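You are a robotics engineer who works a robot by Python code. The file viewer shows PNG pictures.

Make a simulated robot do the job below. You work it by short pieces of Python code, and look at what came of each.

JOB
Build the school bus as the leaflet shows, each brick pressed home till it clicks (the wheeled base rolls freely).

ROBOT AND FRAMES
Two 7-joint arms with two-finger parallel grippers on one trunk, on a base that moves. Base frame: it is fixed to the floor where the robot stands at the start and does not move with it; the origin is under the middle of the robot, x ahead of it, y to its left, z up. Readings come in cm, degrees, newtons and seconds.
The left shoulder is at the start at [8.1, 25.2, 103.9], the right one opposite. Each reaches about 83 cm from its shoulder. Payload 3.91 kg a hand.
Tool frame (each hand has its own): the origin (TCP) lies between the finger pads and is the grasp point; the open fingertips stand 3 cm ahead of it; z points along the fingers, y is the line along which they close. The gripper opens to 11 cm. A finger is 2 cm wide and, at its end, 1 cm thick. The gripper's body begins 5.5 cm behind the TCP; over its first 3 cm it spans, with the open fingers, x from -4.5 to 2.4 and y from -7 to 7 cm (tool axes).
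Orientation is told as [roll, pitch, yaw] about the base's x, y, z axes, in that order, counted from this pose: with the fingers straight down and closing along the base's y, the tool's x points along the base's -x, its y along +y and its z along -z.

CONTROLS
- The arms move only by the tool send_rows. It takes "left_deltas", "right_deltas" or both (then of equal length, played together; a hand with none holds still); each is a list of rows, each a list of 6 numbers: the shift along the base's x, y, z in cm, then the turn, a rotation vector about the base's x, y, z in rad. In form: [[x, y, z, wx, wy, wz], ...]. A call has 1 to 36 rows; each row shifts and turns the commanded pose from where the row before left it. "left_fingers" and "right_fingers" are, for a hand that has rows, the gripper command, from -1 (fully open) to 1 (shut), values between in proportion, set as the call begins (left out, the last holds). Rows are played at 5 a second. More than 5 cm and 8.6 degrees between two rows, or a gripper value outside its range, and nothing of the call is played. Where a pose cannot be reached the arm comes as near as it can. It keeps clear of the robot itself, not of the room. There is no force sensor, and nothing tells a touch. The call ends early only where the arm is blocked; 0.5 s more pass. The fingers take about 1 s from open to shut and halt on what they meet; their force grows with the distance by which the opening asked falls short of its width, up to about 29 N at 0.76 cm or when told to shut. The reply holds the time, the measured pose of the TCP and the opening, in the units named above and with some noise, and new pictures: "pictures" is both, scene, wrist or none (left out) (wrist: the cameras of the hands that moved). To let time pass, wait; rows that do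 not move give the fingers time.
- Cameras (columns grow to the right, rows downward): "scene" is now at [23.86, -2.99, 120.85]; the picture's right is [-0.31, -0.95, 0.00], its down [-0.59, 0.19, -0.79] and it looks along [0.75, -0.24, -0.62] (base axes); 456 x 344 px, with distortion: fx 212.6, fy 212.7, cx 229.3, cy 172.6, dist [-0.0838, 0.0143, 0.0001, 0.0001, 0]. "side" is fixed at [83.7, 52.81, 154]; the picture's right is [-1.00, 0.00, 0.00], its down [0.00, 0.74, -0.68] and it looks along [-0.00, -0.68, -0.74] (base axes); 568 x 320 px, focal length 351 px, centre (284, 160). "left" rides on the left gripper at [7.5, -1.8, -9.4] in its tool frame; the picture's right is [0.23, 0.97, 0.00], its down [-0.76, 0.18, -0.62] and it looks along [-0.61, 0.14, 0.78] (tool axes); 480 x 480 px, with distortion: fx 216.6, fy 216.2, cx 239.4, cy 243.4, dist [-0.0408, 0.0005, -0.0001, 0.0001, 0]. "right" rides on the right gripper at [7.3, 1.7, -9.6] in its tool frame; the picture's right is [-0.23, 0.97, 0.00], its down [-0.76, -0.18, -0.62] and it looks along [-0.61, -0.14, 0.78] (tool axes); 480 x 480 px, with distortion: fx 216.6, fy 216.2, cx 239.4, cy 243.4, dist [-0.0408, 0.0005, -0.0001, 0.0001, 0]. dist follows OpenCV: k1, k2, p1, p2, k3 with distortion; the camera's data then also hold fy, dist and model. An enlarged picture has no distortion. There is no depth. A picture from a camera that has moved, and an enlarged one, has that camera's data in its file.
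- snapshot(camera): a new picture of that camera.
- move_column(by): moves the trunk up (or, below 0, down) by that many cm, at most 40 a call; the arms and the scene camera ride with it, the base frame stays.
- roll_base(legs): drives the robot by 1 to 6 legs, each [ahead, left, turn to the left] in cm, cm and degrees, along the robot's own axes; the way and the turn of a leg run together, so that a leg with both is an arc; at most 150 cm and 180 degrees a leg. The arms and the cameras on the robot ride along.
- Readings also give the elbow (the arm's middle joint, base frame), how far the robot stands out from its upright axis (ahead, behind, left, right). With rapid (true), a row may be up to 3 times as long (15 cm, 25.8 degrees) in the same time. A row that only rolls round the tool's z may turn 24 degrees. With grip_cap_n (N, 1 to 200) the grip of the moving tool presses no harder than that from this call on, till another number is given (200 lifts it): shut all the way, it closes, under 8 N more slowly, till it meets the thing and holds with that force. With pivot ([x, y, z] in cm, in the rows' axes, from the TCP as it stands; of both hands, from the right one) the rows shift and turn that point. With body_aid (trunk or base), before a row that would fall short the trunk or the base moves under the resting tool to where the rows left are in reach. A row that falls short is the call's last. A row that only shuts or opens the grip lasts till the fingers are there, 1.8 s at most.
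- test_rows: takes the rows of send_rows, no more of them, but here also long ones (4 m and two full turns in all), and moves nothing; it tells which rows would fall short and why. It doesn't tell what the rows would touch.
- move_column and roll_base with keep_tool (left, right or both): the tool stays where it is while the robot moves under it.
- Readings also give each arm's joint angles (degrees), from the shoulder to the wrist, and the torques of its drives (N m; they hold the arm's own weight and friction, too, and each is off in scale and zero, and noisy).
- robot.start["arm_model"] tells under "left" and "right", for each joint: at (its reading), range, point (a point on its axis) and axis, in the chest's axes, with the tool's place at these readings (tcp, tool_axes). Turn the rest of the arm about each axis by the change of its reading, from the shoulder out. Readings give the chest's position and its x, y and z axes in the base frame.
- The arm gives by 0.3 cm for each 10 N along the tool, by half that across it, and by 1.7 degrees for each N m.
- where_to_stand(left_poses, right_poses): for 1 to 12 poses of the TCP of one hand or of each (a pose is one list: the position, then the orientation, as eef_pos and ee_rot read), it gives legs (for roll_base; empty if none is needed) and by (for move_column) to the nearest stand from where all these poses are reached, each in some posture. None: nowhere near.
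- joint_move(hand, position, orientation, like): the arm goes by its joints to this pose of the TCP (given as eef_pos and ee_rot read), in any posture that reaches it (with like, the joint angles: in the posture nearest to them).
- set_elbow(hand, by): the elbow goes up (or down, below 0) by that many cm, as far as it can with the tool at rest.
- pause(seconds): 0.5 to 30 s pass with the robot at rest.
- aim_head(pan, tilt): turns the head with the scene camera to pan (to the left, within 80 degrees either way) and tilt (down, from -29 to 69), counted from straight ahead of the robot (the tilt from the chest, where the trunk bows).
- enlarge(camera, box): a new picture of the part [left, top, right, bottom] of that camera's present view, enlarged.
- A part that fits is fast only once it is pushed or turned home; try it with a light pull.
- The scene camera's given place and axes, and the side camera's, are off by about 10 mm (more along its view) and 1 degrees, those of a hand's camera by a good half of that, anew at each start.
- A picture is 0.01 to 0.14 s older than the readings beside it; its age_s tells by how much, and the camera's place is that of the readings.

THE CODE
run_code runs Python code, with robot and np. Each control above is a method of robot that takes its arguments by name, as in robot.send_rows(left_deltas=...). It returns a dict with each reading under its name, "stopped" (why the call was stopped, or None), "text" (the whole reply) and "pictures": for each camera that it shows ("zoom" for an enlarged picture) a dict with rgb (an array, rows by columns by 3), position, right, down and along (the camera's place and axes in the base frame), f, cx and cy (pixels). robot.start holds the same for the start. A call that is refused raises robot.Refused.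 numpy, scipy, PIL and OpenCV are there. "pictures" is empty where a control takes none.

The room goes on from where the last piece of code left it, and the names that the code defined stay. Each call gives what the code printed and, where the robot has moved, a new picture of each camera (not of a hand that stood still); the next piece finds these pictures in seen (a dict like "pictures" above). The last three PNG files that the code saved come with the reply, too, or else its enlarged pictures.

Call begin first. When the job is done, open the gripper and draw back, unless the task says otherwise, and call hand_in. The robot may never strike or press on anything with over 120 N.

Request:
begin()

```text
The code runs in /workdir/runs/start0.
time_s: 0.0
left_eef_pos: [52.92, 18.36, 95.62]
left_ee_rot: [0.0, 0.1, 0.1]
left_grip_width: 11.01
left_joint angles: [116.5, 33.8, -61.4, 97.7, 87.0, -115.2, 61.7]
left_joint torques: [18.4, 1.14, 8.97, 0.2, -0.03, 0.08, 0.0]
left_elbow: [37.26, 41.36, 101.76]
right_eef_pos: [33.81, -14.1, 104.75]
right_ee_rot: [0.0, -0.1, -0.1]
right_grip_width: 11.02
right_joint angles: [131.0, 33.0, -56.3, 126.5, -60.3, 115.2, -77.8]
right_joint torques: [12.03, 0.02, 6.11, -3.22, -0.01, -0.09, 0.05]
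right_elbow: [36.76, -41.34, 109.04]
trunk travel left (down, up): [-30.0, 21.4]
robot x, y, heading: [-0.01, -0.15, 0.1]
stands out: [58.0, 31.6, 49.3, 48.8]
chest position: [6.35, 0.07, 104.87]
chest axes: [[0.8328, 0.0, -0.5536], [0.0, 1.0, 0.0], [0.5536, 0.0, 0.8328]]
head pan, tilt: [-17.8, 38.2]
at 0 s; pictures: scene, right, left, side
```

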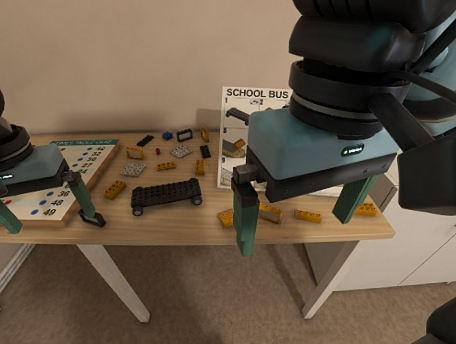

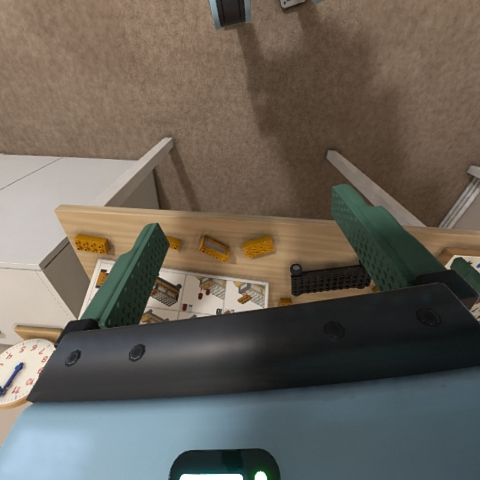

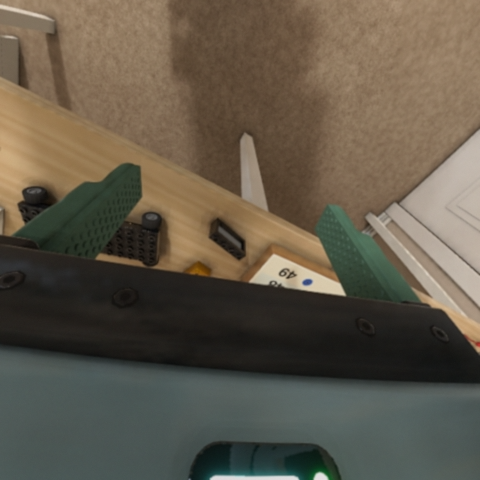

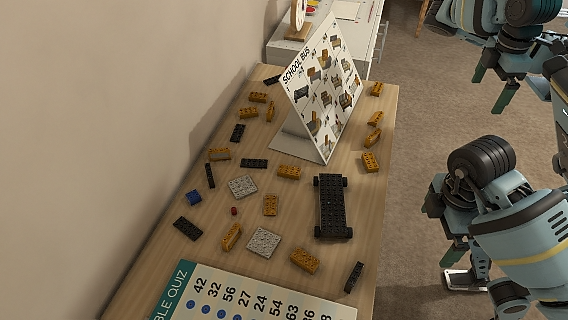

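```python
print(robot.start.keys())
print(robot.start['text'])
print(robot.start['arm_model'])
for k,v in robot.start['pictures'].items():
    print(k, {a:b for a,b in v.items() if a!='rgb'})
r=robot.enlarge(camera='side', box=[260,0,380,170])
r=robot.enlarge(camera='side', box=[160,130,400,300])
```

```text
dict_keys(['stopped', 'text', 'time_s', 'left_eef_pos', 'left_ee_rot', 'left_grip_width', 'left_joint angles', 'left_joint torques', 'left_elbow', 'right_eef_pos', 'right_ee_rot', 'right_grip_width', 'right_joint angles', 'right_joint torques', 'right_elbow', 'trunk travel left (down, up)', 'robot x, y, heading', 'stands out', 'chest position', 'chest axes', 'head pan, tilt', 'pictures', 'arm_model'])
time_s: 0.0
left_eef_pos: [52.92, 18.36, 95.62]
left_ee_rot: [0.0, 0.1, 0.1]
left_grip_width: 11.01
left_joint angles: [116.5, 33.8, -61.4, 97.7, 87.0, -115.2, 61.7]
left_joint torques: [18.4, 1.14, 8.97, 0.2, -0.03, 0.08, 0.0]
left_elbow: [37.26, 41.36, 101.76]
right_eef_pos: [33.81, -14.1, 104.75]
right_ee_rot: [0.0, -0.1, -0.1]
right_grip_width: 11.02
right_joint angles: [131.0, 33.0, -56.3, 126.5, -60.3, 115.2, -77.8]
right_joint torques: [12.03, 0.02, 6.11, -3.22, -0.01, -0.09, 0.05]
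right_elbow: [36.76, -41.34, 109.04]
trunk travel left (down, up): [-30.0, 21.4]
robot x, y, heading: [-0.01, -0.15, 0.1]
stands out: [58.0, 31.6, 49.3, 48.8]
chest position: [6.35, 0.07, 104.87]
chest axes: [[0.8328, 0.0, -0.5536], [0.0, 1.0, 0.0], [0.5536, 0.0, 0.8328]]
head pan, tilt: [-17.8, 38.2]
{'left': {'at': [116.5, 33.77, -61.36, 97.66, 87.05, -115.17, 61.75], 'range': [[-66.0, 170.0], [-23.0, 147.0], [-147.0, 147.0], [2.0, 144.0], [-164.0, 164.0], [-115.0, 115.0], [-172.0, 172.0]], 'point': [[2.0, 18.2, 0.0], [2.0, 25.2, 0.0], [9.43, 30.75, 3.7], [27.43, 41.51, 14.28], [30.92, 35.03, 21.46], [33.46, 18.38, 33.81], [36.51, 18.38, 29.23]], 'axis': [[0.0, -1.0, 0.0], [-0.4461, 0.0, 0.895], [-0.744, -0.5558, -0.3709], [0.63, -0.3985, -0.6666], [-0.1216, 0.7971, -0.5914], [-0.7336, -0.4736, -0.4874], [-0.5534, 0.0, 0.8329]], 'slides': [False, False, False, False, False, False, False], 'tcp': [43.98, 18.38, 17.99], 'tool_axes': [[-0.8329, -0.0003, -0.5534], [-0.0002, 1.0, -0.0002], [0.5534, 0.0, -0.8329]]}, 'right': {'at': [131.02, 33.02, -56.29, 126.51, -60.28, 115.16, -77.82], 'range': [[-66.0, 170.0], [-23.0, 147.0], [-147.0, 147.0], [2.0, 144.0], [-164.0, 164.0], [-115.0, 115.0], [-172.0, 172.0]], 'point': [[2.0, -18.2, 0.0], [2.0, -25.2, 0.0], [8.32, -30.64, 5.49], [22.99, -41.24, 20.46], [20.6, -32.61, 25.51], [12.36, -14.13, 30.7], [15.41, -14.13, 26.12]], 'axis': [[0.0, -1.0, 0.0], [0.6563, 0.0, -0.7545], [0.6327, -0.5449, 0.5503], [-0.7741, -0.4654, 0.4291], [-0.3943, 0.8848, 0.2483], [-0.8139, -0.2108, -0.5415], [0.5539, 0.0, -0.8326]], 'slides': [False, False, False, False, False, False, False], 'tcp': [22.89, -14.13, 14.88], 'tool_axes': [[-0.8326, 0.0002, -0.5539], [0.0002, 1.0, 0.0], [0.5539, 0.0, -0.8326]]}}
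scene {'position': array([ 23.86,  -2.99, 120.85]), 'right': array([-0.3052, -0.9523,  0.    ]), 'down': array([-0.589 ,  0.1888, -0.7858]), 'along': array([ 0.7483, -0.2398, -0.6185]), 'f': 212.6, 'cx': 229.3, 'cy': 172.6, 'fy': 212.7, 'dist': array([-0.0838,  0.0143,  0.0001,  0.0001,  0.    ]), 'model': 'radial', 'age_s': 0.031}
right {'position': array([ 26.35, -12.25, 114.28]), 'right': array([0.2259, 0.9741, 0.0012]), 'down': array([ 0.7612, -0.1774,  0.6237]), 'along': array([ 0.6078, -0.1399, -0.7816]), 'f': 216.6, 'cx': 239.4, 'cy': 243.4, 'fy': 216.2, 'dist': array([-0.0408,  0.0005, -0.0001,  0.0001,  0.    ]), 'model': 'radial', 'age_s': 0.033}
left {'position': array([ 45.58,  16.69, 104.88]), 'right': array([-2.275e-01,  9.738e-01,  4.000e-04]), 'down': array([0.762 , 0.1777, 0.6228]), 'along': array([ 0.6063,  0.1419, -0.7825]), 'f': 216.6, 'cx': 239.4, 'cy': 243.4, 'fy': 216.2, 'dist': array([-0.0408,  0.0005, -0.0001,  0.0001,  0.    ]), 'model': 'radial', 'age_s': 0.039}
side {'position': array([ 83.7 ,  52.81, 154.  ]), 'right': array([-1.    ,  0.0038,  0.    ]), 'down': array([ 0.0028,  0.7353, -0.6778]), 'along': array([-0.0026, -0.6778, -0.7353]), 'f': 351.1, 'cx': 284.0, 'cy': 160.0, 'age_s': 0.017}
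at 0 s; pictures: 002_zoom.png, 003_zoom.png
```

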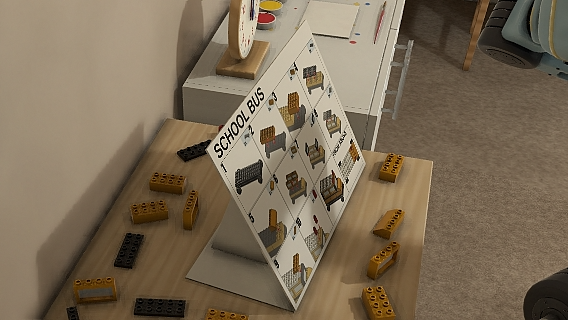

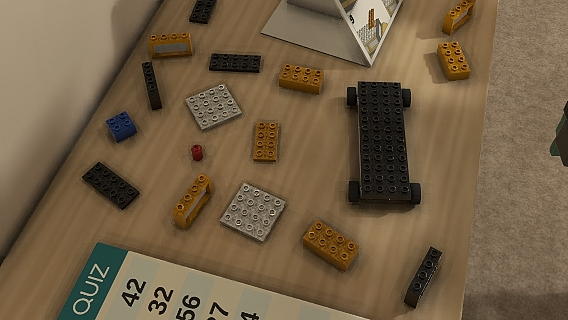

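```python
rows=[[0,-3,-1.0,0,0,0]]*10
print(robot.test_rows(right_deltas=rows)['text'])
r=robot.send_rows(right_deltas=rows,pictures='scene')
print(r['text'])
r=robot.aim_head(pan=-25,tilt=36)
```

```text
every row is in reach
time_s: 2.6
left_eef_pos: [52.92, 18.38, 95.65]
left_ee_rot: [0.0, 0.1, 0.1]
left_grip_width: 11.01
left_joint angles: [116.8, 33.7, -61.3, 97.6, 87.2, -115.3, 61.8]
left_joint torques: [17.58, 0.48, 8.85, 0.14, -0.1, 0.2, -0.09]
left_elbow: [37.31, 41.37, 101.62]
right_eef_pos: [33.69, -44.15, 94.65]
right_ee_rot: [0.0, -0.1, -0.1]
right_grip_width: 11.02
right_joint angles: [125.0, 95.1, -71.1, 128.4, -77.2, 105.7, -145.0]
right_joint torques: [3.71, -0.59, 7.05, -1.58, -0.12, 0.01, 0.12]
right_elbow: [7.56, -58.55, 104.47]
right joints allow a turn about the tool's z of: [310.0, -20.0]
trunk travel left (down, up): [-30.0, 21.4]
robot x, y, heading: [-0.01, -0.15, 0.1]
stands out: [58.0, 31.6, 49.3, 65.4]
chest position: [6.44, 0.09, 104.73]
chest axes: [[0.832, -0.0001, -0.5548], [0.0, 1.0, -0.0001], [0.5548, 0.0001, 0.832]]
head pan, tilt: [-17.8, 38.2]
at 4 s; pictures: scene, right, side
```

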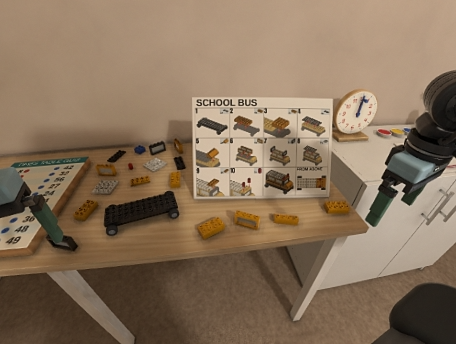

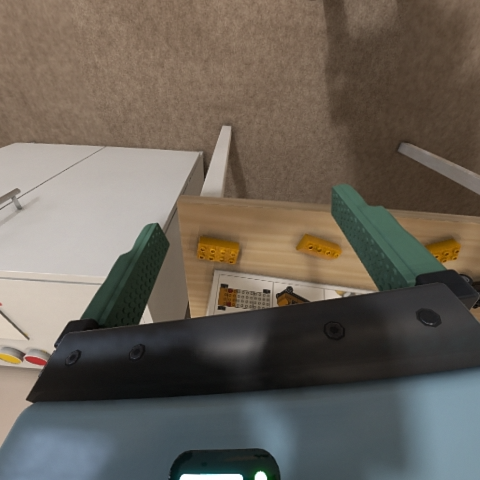

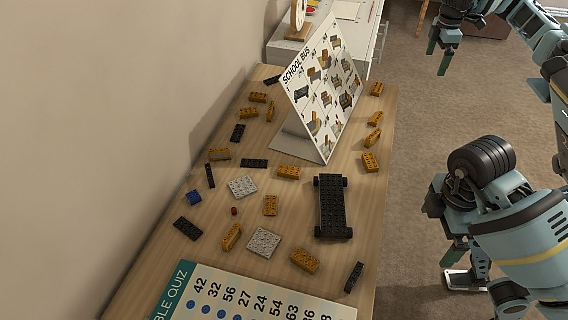

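```python
from PIL import Image
def save(p,name,s=1):
    a=p['rgb'] if isinstance(p,dict) else p
    im=Image.fromarray(a)
    if s!=1: im=im.resize((int(im.width*s),int(im.height*s)),Image.LANCZOS)
    im.save(name)
r=robot.enlarge(camera='scene',box=[185,90,341,206]); save(r['pictures']['zoom'],'a.png',2.5)
print(r['pictures']['zoom']['rgb'].shape)
```

```text
(347, 456, 3)
at 4 s; pictures: a.png
```

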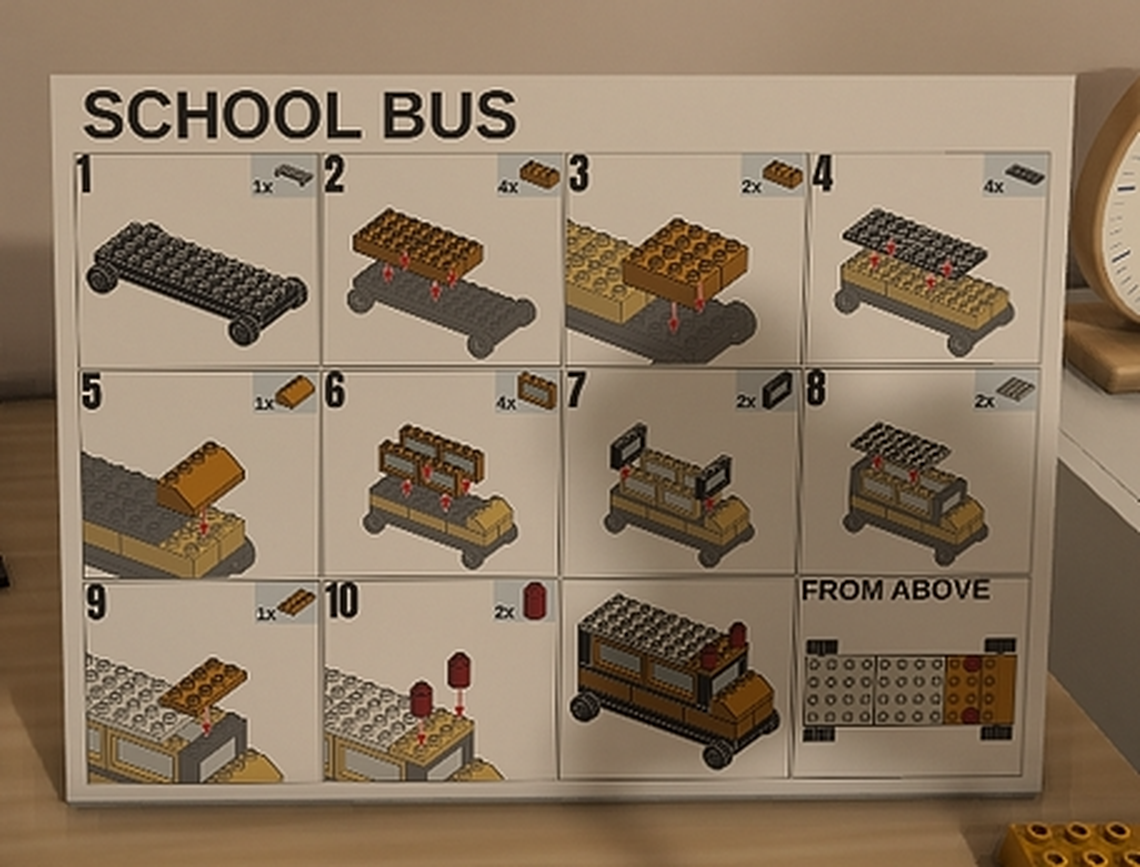

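```python
def zoom(cam,box,name=None,s=2):
    r=robot.enlarge(camera=cam,box=list(box)); p=r['pictures']['zoom']
    if name: save(p,name,s)
    return p
zoom('scene',[192,108,266,140],'a.png',3)
zoom('scene',[260,108,334,140],'b.png',3)
zoom('scene',[192,138,266,170],'c.png',3)
```

```text
at 4 s; pictures: a.png, b.png, c.png
```

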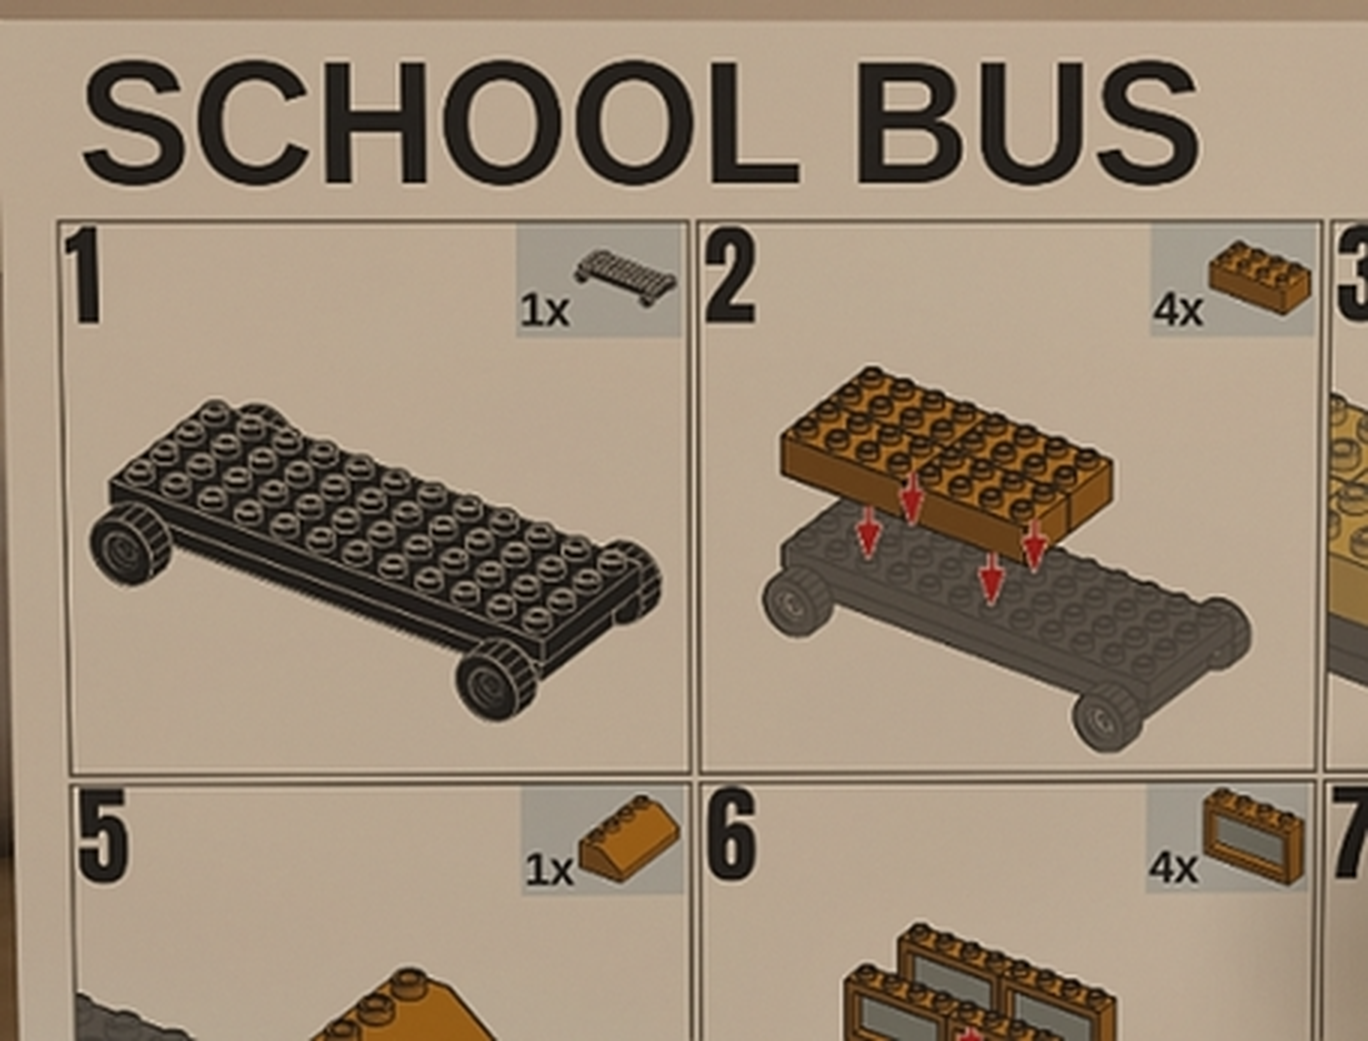

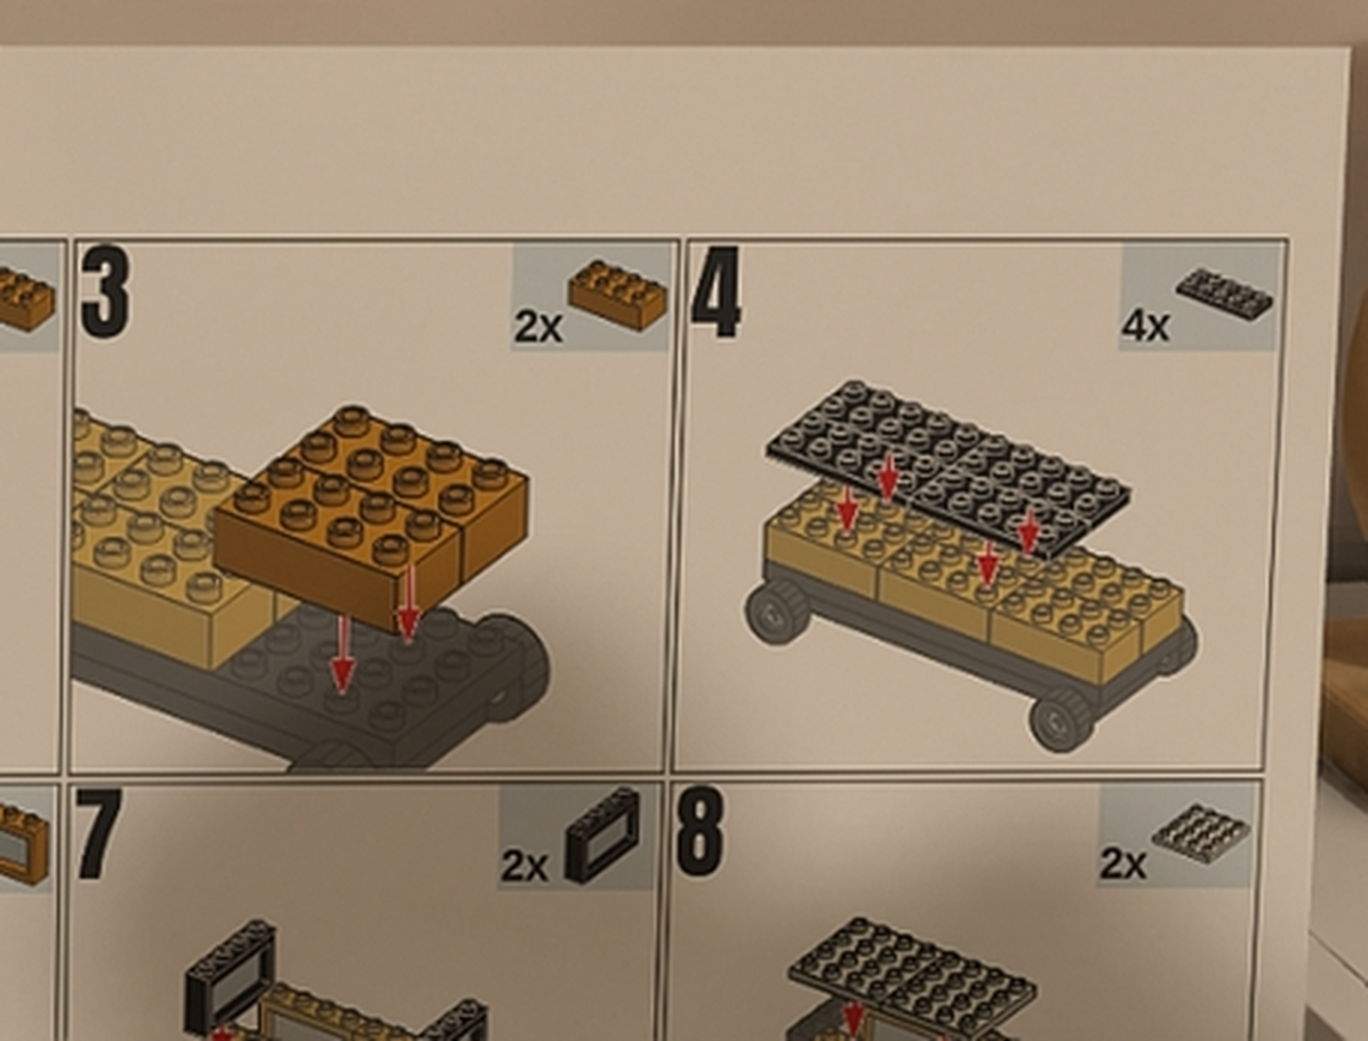

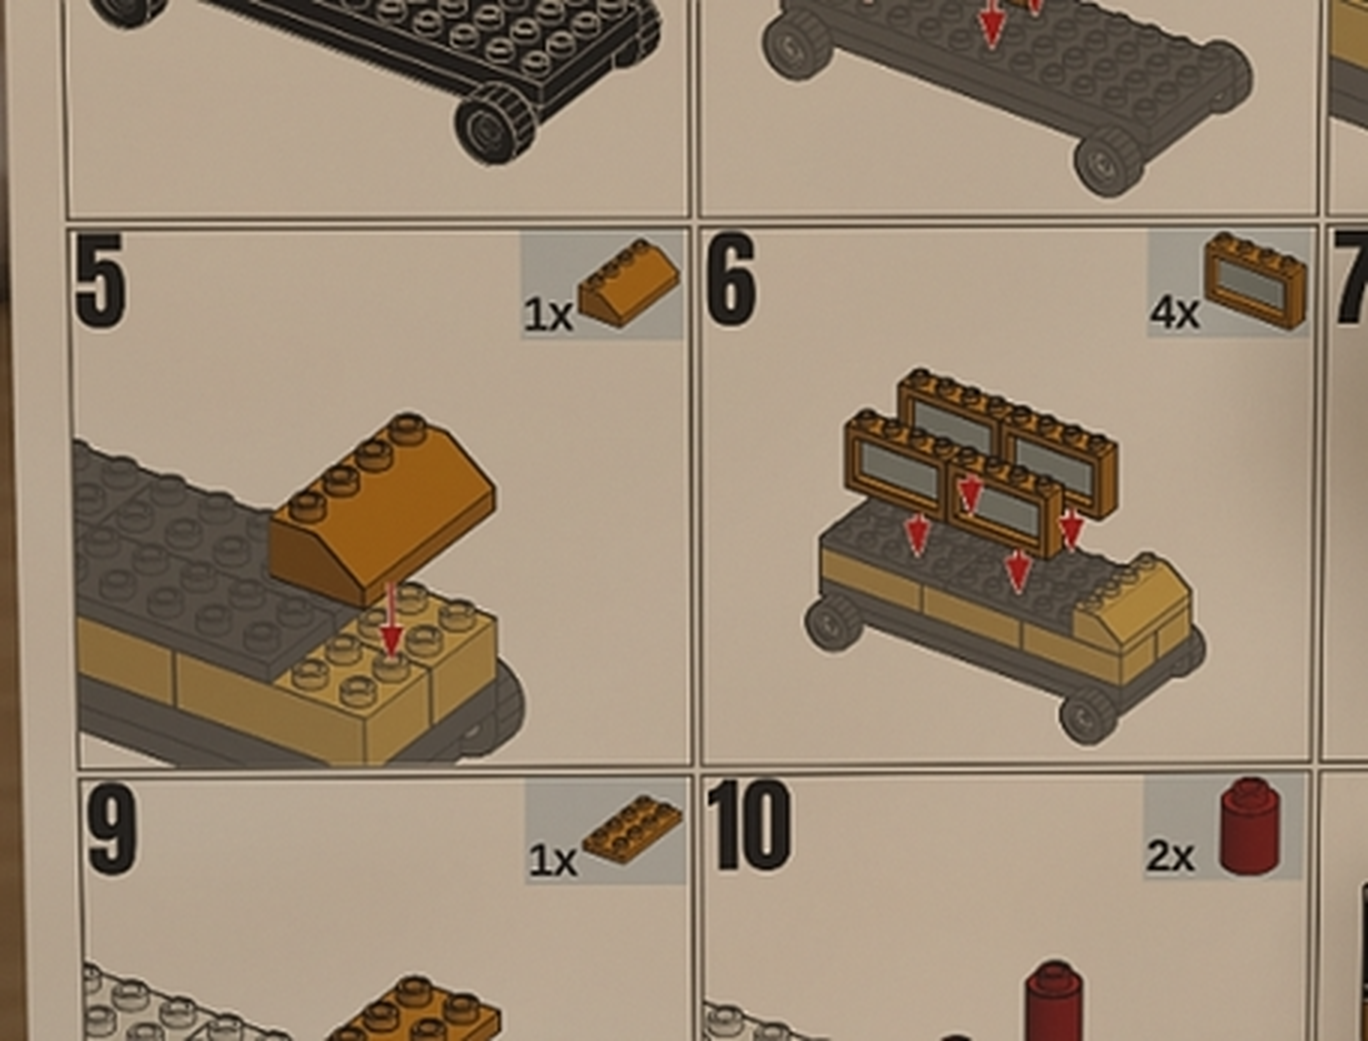

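```python
zoom('scene',[260,138,334,170],'a.png',3)
zoom('scene',[192,166,266,198],'b.png',3)
zoom('scene',[260,166,334,198],'c.png',3)
```

```text
at 4 s; pictures: a.png, b.png, c.png
```

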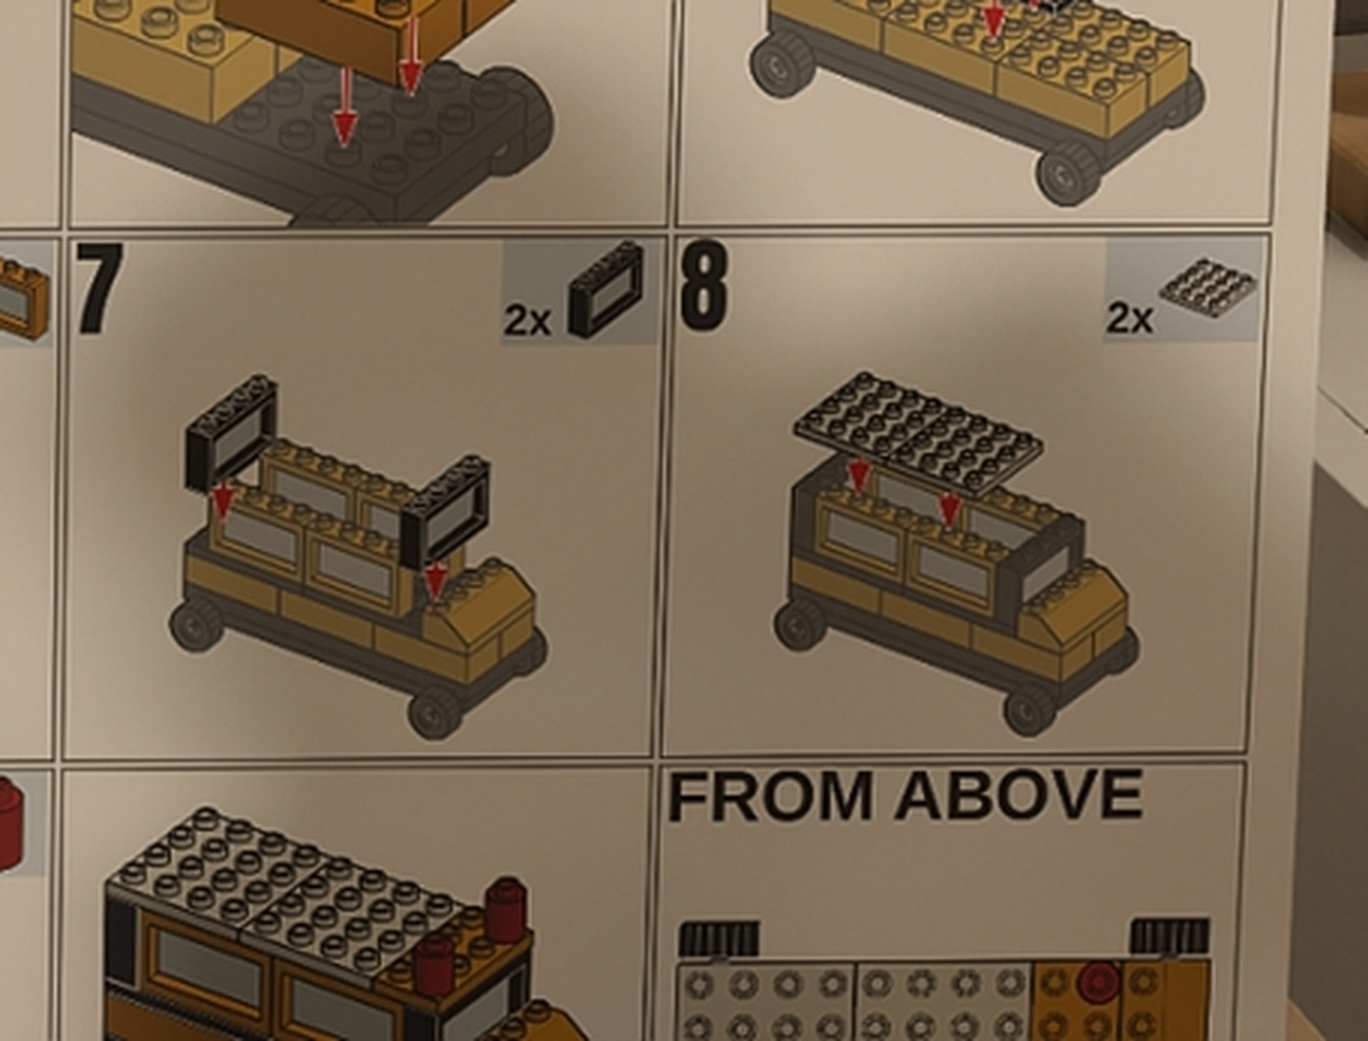

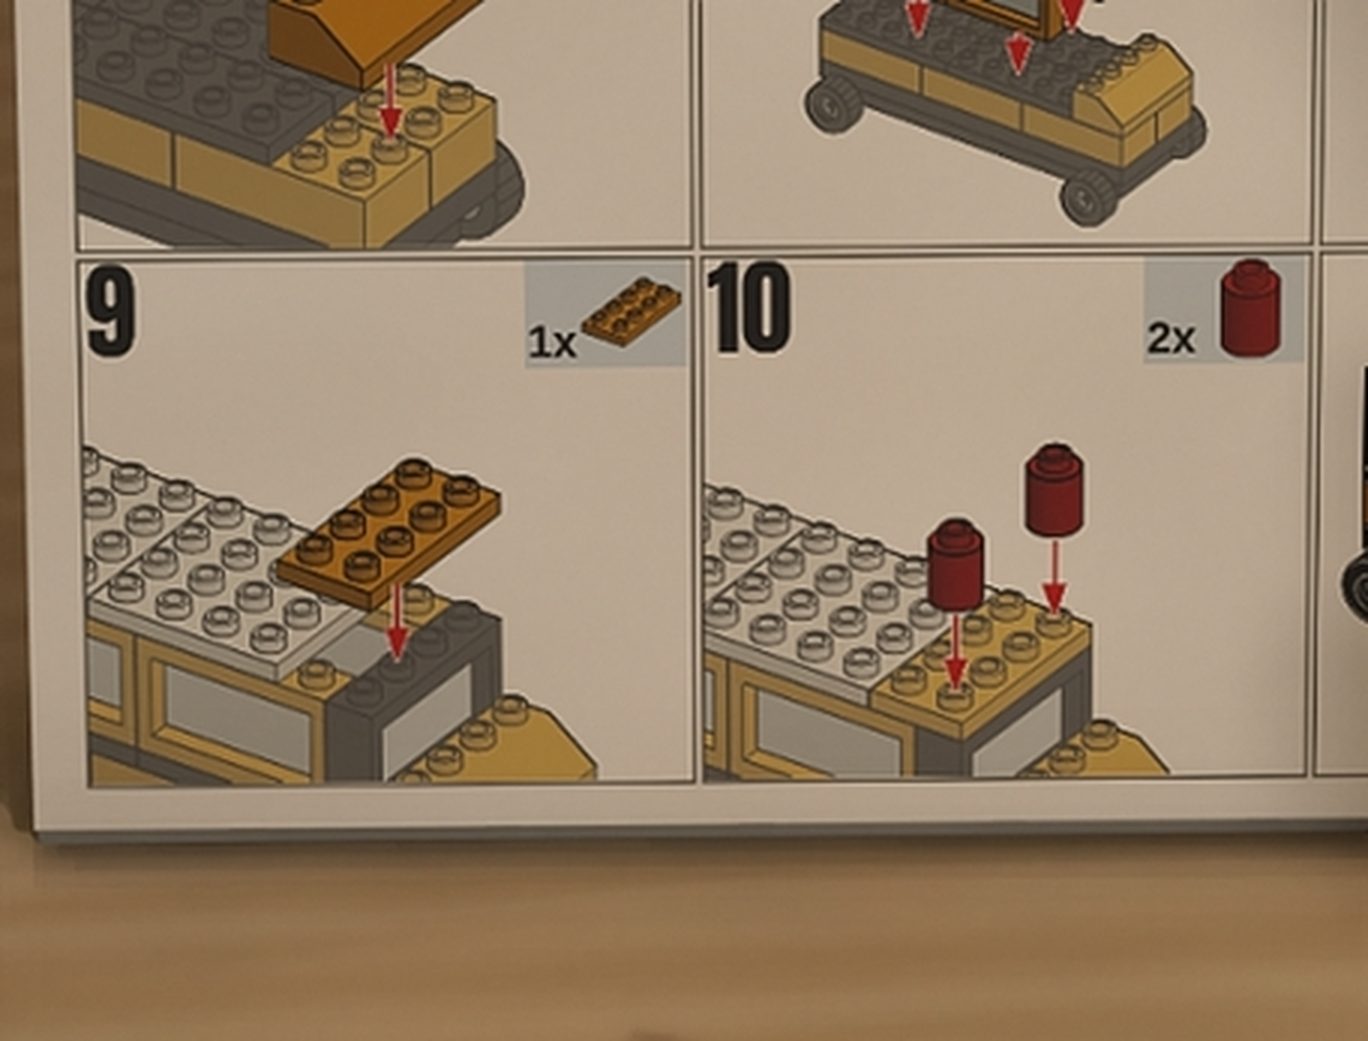

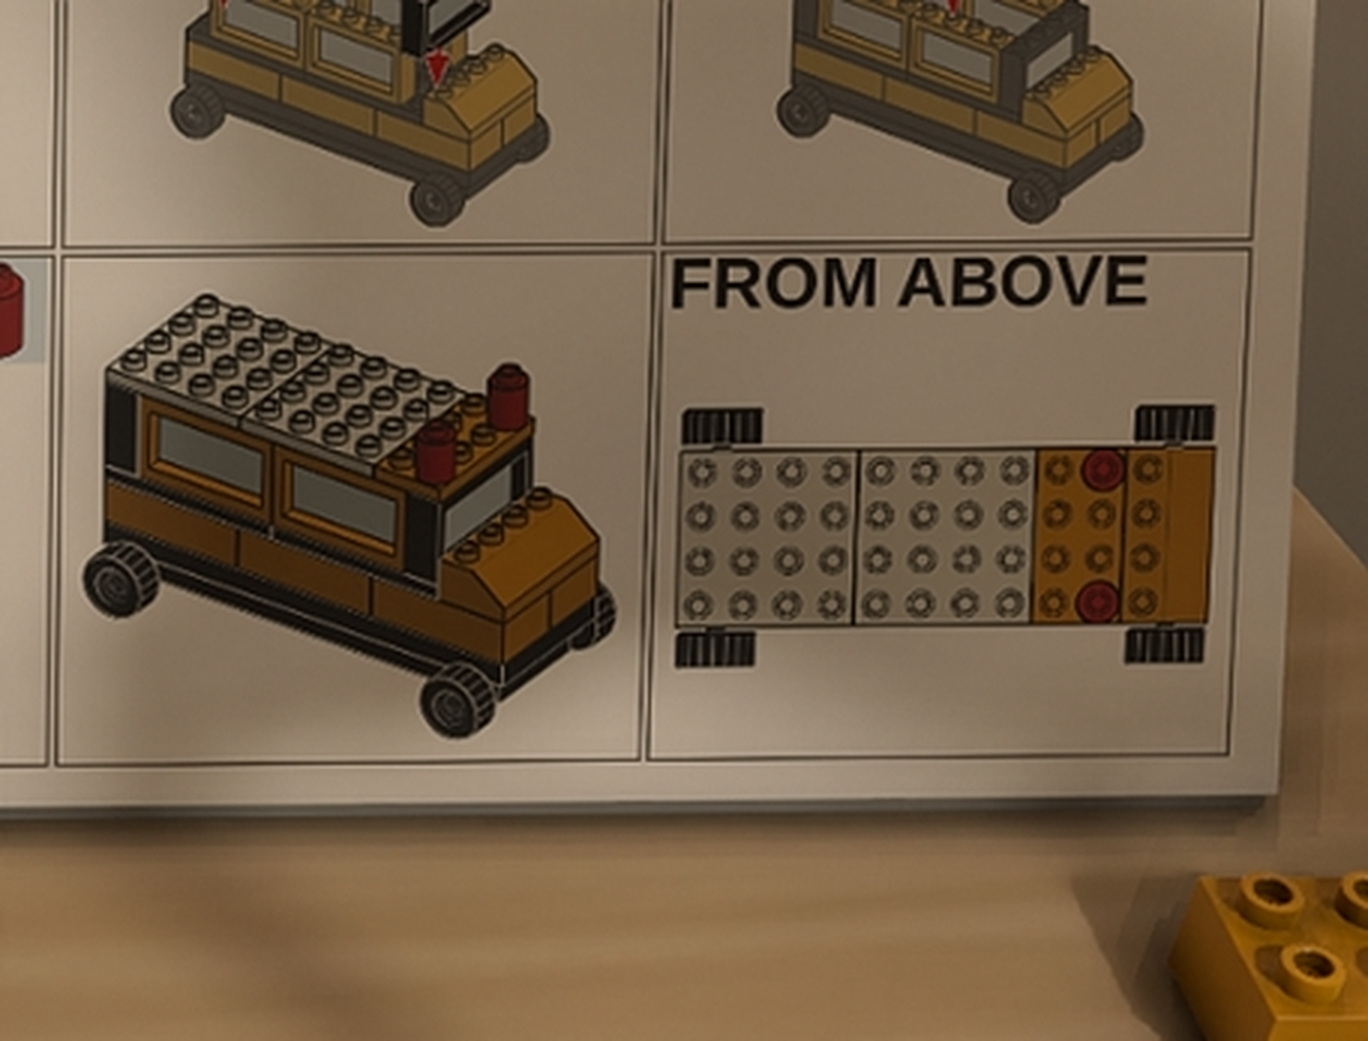

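```python
zoom('side',[200,50,400,162],'a.png',2.5)
zoom('side',[165,130,300,270],'b.png',2.5)
zoom('scene',[40,130,200,255],'c.png',2.8)
```

```text
at 4 s; pictures: a.png, b.png, c.png
```

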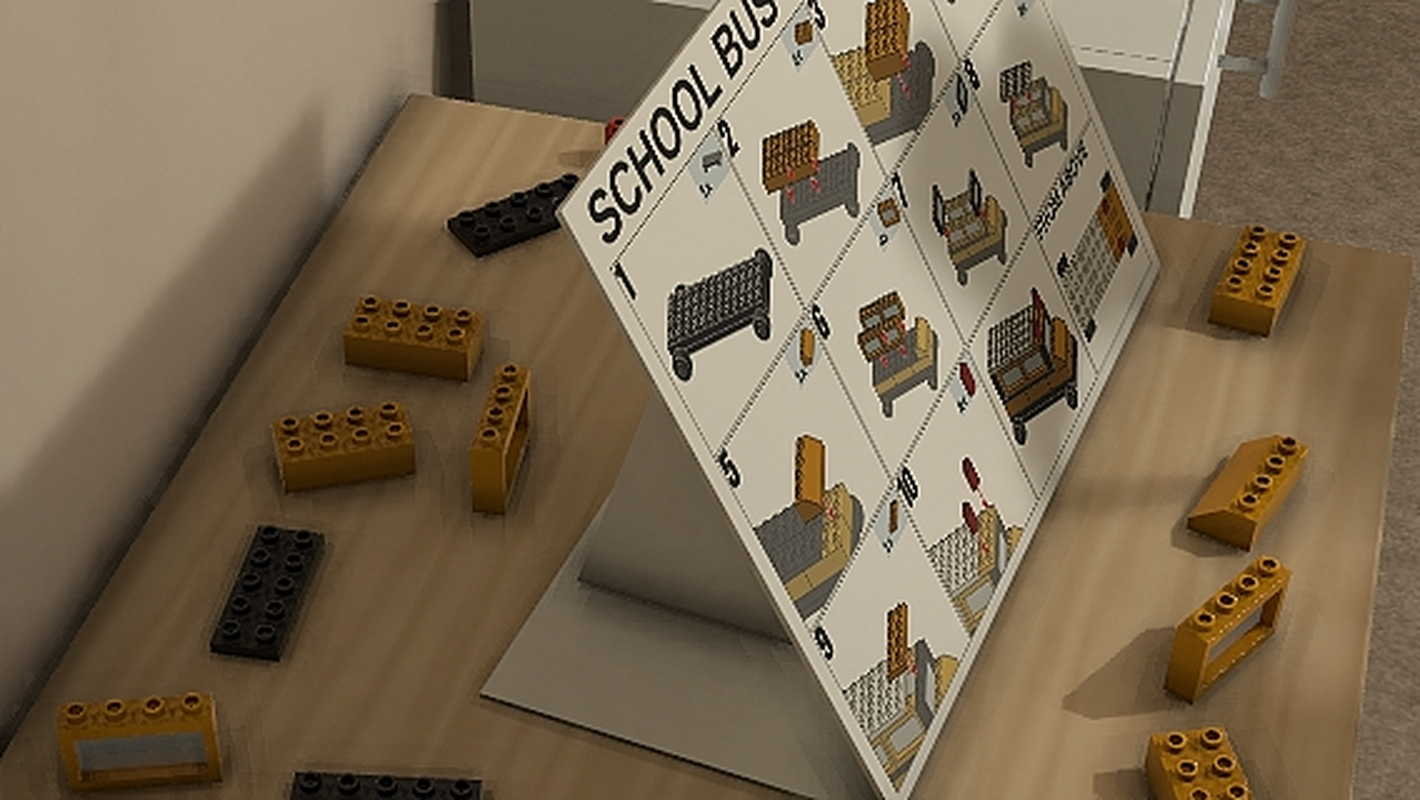

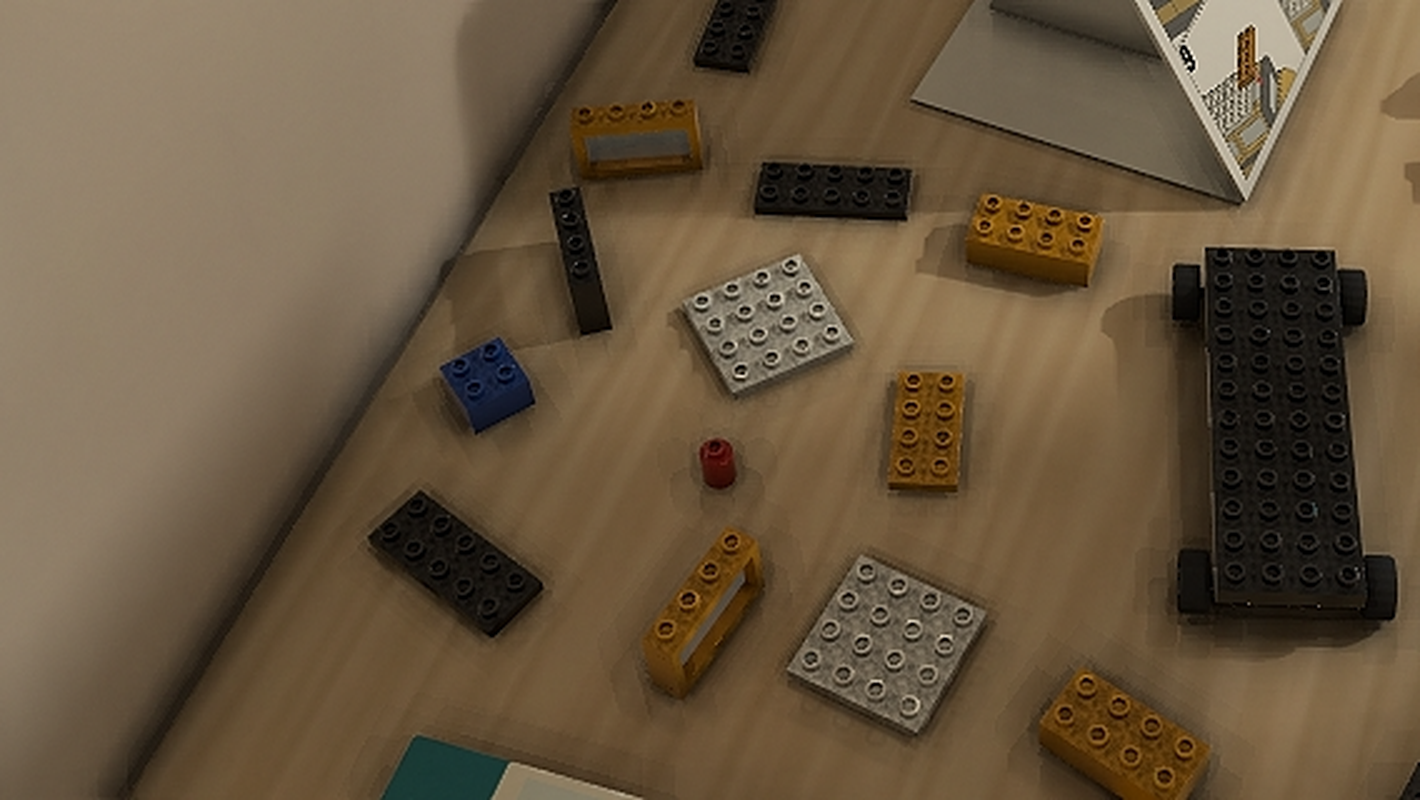

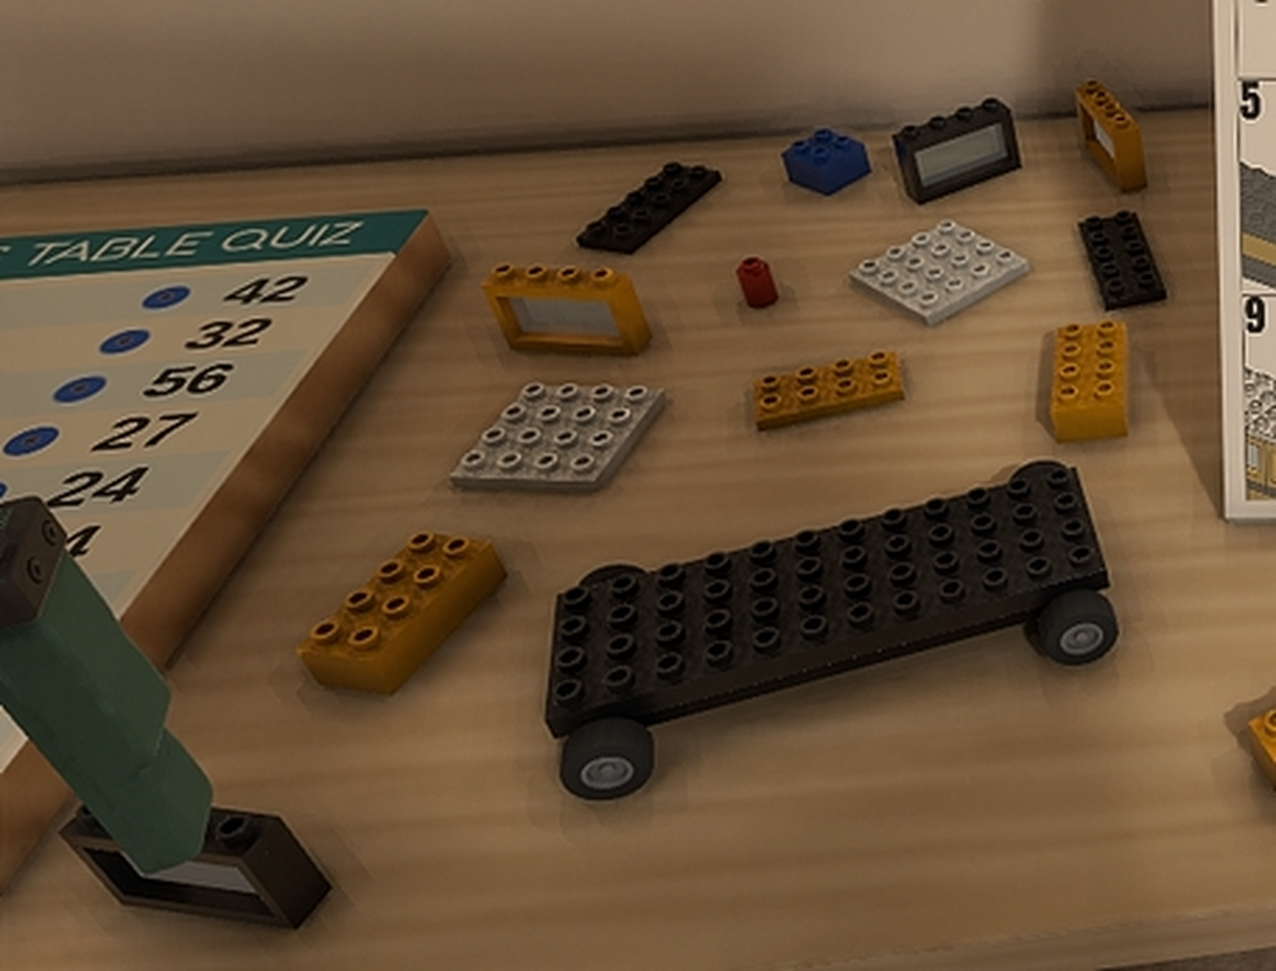

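```python
import cv2, time, json, pickle
from scipy.spatial.transform import Rotation as Rot
from scipy.optimize import least_squares
np.set_printoptions(precision=3,suppress=True,linewidth=150)
R0=np.diag([-1.,1,-1])
def RM(rpy): return Rot.from_euler('xyz',rpy,degrees=True).as_matrix()@R0
def RPY(R): return Rot.from_matrix(R@R0).as_euler('xyz',degrees=True)
def camR(p): return np.array([p['right'],p['down'],p['along']]).T
def ray(p,uv):
    uv=np.atleast_2d(np.array(uv,float))
    K=np.array([[p['f'],0,p['cx']],[0,p.get('fy',p['f']),p['cy']],[0,0,1]])
    d=p.get('dist',None)
    n=cv2.undistortPoints(uv.reshape(-1,1,2),K,None if d is None else np.array(d,float)).reshape(-1,2)
    v=np.c_[n,np.ones(len(n))]@camR(p).T
    return v/np.linalg.norm(v,axis=1,keepdims=True)
def onz(p,uv,z):
    v=ray(p,uv); o=np.array(p['position'])
    return np.squeeze(o+v*((z-o[2])/v[:,2:3]))
def proj(p,X):
    X=np.atleast_2d(np.array(X,float)); c=(X-p['position'])@camR(p)
    x=c[:,0]/c[:,2]; y=c[:,1]/c[:,2]
    d=p.get('dist',None)
    if d is not None:
        r2=x*x+y*y; k=1+d[0]*r2+d[1]*r2*r2+d[4]*r2**3
        x,y=x*k+2*d[2]*x*y+d[3]*(r2+2*x*x), y*k+d[2]*(r2+2*y*y)+2*d[3]*x*y
    return np.c_[x*p['f']+p['cx'],y*p.get('fy',p['f'])+p['cy']]
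def tri(obs):
    A=np.zeros((3,3));b=np.zeros(3)
    for p,uv in obs:
        v=ray(p,uv)[0];M=np.eye(3)-np.outer(v,v);A+=M;b+=M@np.array(p['position'])
    return np.linalg.solve(A,b)
pa=zoom('side',[200,50,400,162]); pb=zoom('side',[165,130,300,270]); pc=zoom('scene',[40,130,200,255])
print({a:b for a,b in pb.items() if a!='rgb'})
prs=[((717,445),(753,262)),((1235,573),(575,597)),((1348,576),(568,691)),((1223,256),(1057,477)),((1322,258),(1080,554)),((916,736),(452,485)),((737,396),(851,277)),((493,636),(577,243))]
for a,b in prs:
    print(tri([(pb,np.array(a)/2.5),(pc,np.array(b)/2.8)]))
save(np.zeros((4,4,3),np.uint8),'a.png')
```

```text
{'position': array([ 83.7 ,  52.81, 154.  ]), 'right': array([-1.   ,  0.004,  0.   ]), 'down': array([ 0.003,  0.735, -0.678]), 'along': array([-0.003, -0.678, -0.735]), 'f': 802.4, 'cx': 401.7, 'cy': 68.6, 'age_s': 0.029}
[96.122  1.454 79.698]
[73.58   8.707 80.646]
[68.838  8.856 80.621]
[72.812 -8.621 80.635]
[68.087 -8.469 80.637]
[86.858 14.522 77.583]
[95.79 -2.66 77.81]
[105.002   9.929  77.909]
at 4 s; pictures: none, as the robot has not moved
```

```python
ps=robot.snapshot(camera='side')['pictures']['side']
ZT=77.2
items={'Y1':((305,258),2),'Y2':((289,169),2),'Y3':((370,160),2),'Y4':((377,87),2),'Y5':((249,111),2),'Y6':((258,95),2),
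'K1':((188,228),.7),'K2':((254,162),.7),'K3':((238,132),.7),'K4':((273,79),.7),'slope':((376,117),2),
'W1':((231,233),3.8),'W2':((219,151),3.8),'W3':((271,106),3.8),'W4':((373,134),3.8),'KW1':((355,273),3.8),'KW2':((208,171),3.8),
'G1':((263,242),.7),'G2':((242,186),.7),'YP':((270,204),.7),'R1':((234,209),2),'blue':((193,195),2)}
for k,(uv,h) in items.items(): print(k,onz(ps,uv,ZT+h))
print('R2',onz(pa,np.array((617,125))/2.5,ZT+2))
for n,uv in [('tab far back',(408,95)),('tab far front',(1413,255)),('leaf foot back',(482,695)),('leaf far front',(1160,262))]: print(n,onz(pa,np.array(uv)/2.5,ZT))
for n,uv in [('leaf near front',(326,166)),('tab front',(372,318)),('tab back',(102,318)),('quiz',(182,259)),('quiz f',(357,308))]: print(n,onz(ps,uv,ZT))
sc=robot.snapshot(camera='scene')['pictures']['scene']
print('leaf top near',tri([(pa,np.array((556,211))/2.5),(sc,(192.3,97))]))
print('leaf top far',tri([(ps,(332,12)),(sc,(333,98))]))
print('leaf bottom near',tri([(ps,(326,166)),(sc,(194,198))]))
```

```text
Y1 [78.714 14.594 79.2  ]
Y2 [ 82.033 -12.671  79.2  ]
Y3 [ 58.518 -16.046  79.2  ]
Y4 [ 49.965 -51.602  79.2  ]
Y5 [ 94.989 -38.345  79.2  ]
Y6 [ 92.401 -47.061  79.2  ]
K1 [107.531   5.702  77.9  ]
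K2 [ 92.231 -16.575  77.9  ]
K3 [ 98.02  -29.511  77.9  ]
K4 [ 87.392 -58.601  77.9  ]
slope [ 53.314 -35.128  79.2  ]
W1 [96.108  9.03  81.   ]
W2 [102.253 -18.098  81.   ]
W3 [ 87.633 -38.696  81.   ]
W4 [ 56.391 -25.111  81.   ]
KW1 [68.087 19.093 81.   ]
KW2 [104.345 -10.449  81.   ]
G1 [88.628  9.693 77.9  ]
G2 [95.058 -7.625 77.9  ]
YP [87.191 -1.539 77.9  ]
R1 [96.337  0.919 79.2  ]
blue [107.631  -3.601  79.2  ]
R2 [ 82.145 -64.458  79.2  ]
tab far back [ 93.825 -70.67   77.2  ]
tab far front [ 40.758 -55.262  77.2  ]
leaf foot back [ 88.369 -23.218  77.2  ]
leaf far front [ 54.032 -54.698  77.2  ]
leaf near front [ 71.137 -15.548  77.2  ]
tab front [65.098 27.271 77.2  ]
tab back [121.869  27.055  77.2  ]
quiz [107.634  13.717  77.2  ]
quiz f [67.954 25.2   77.2  ]
leaf top near [ 84.81  -20.888 103.228]
leaf top far [ 67.786 -59.053 102.961]
leaf bottom near [ 71.089 -14.734  77.578]
at 4 s; pictures: none, as the robot has not moved
```

```python
r=robot.aim_head(pan=0,tilt=69); pA=r['pictures']['scene']; save(pA,'a.png',2)
r=robot.aim_head(pan=40,tilt=50); pB=r['pictures']['scene']; save(pB,'b.png',2)
r=robot.aim_head(pan=-45,tilt=55); pC=r['pictures']['scene']; save(pC,'c.png',2)
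print(robot.where_to_stand(right_poses=[[71,0,84,0,0,0],[71,0,95,0,0,0],[58,-16,81,0,0,0],[92,-16,81,0,0,0]])['text'])
```

```text
legs: [[30.0, -15.0, 0.0], [0.0, 0.0, 15.0]]
by: 0.0
at 9 s; pictures: scene, side, a.png, b.png, c.png
```

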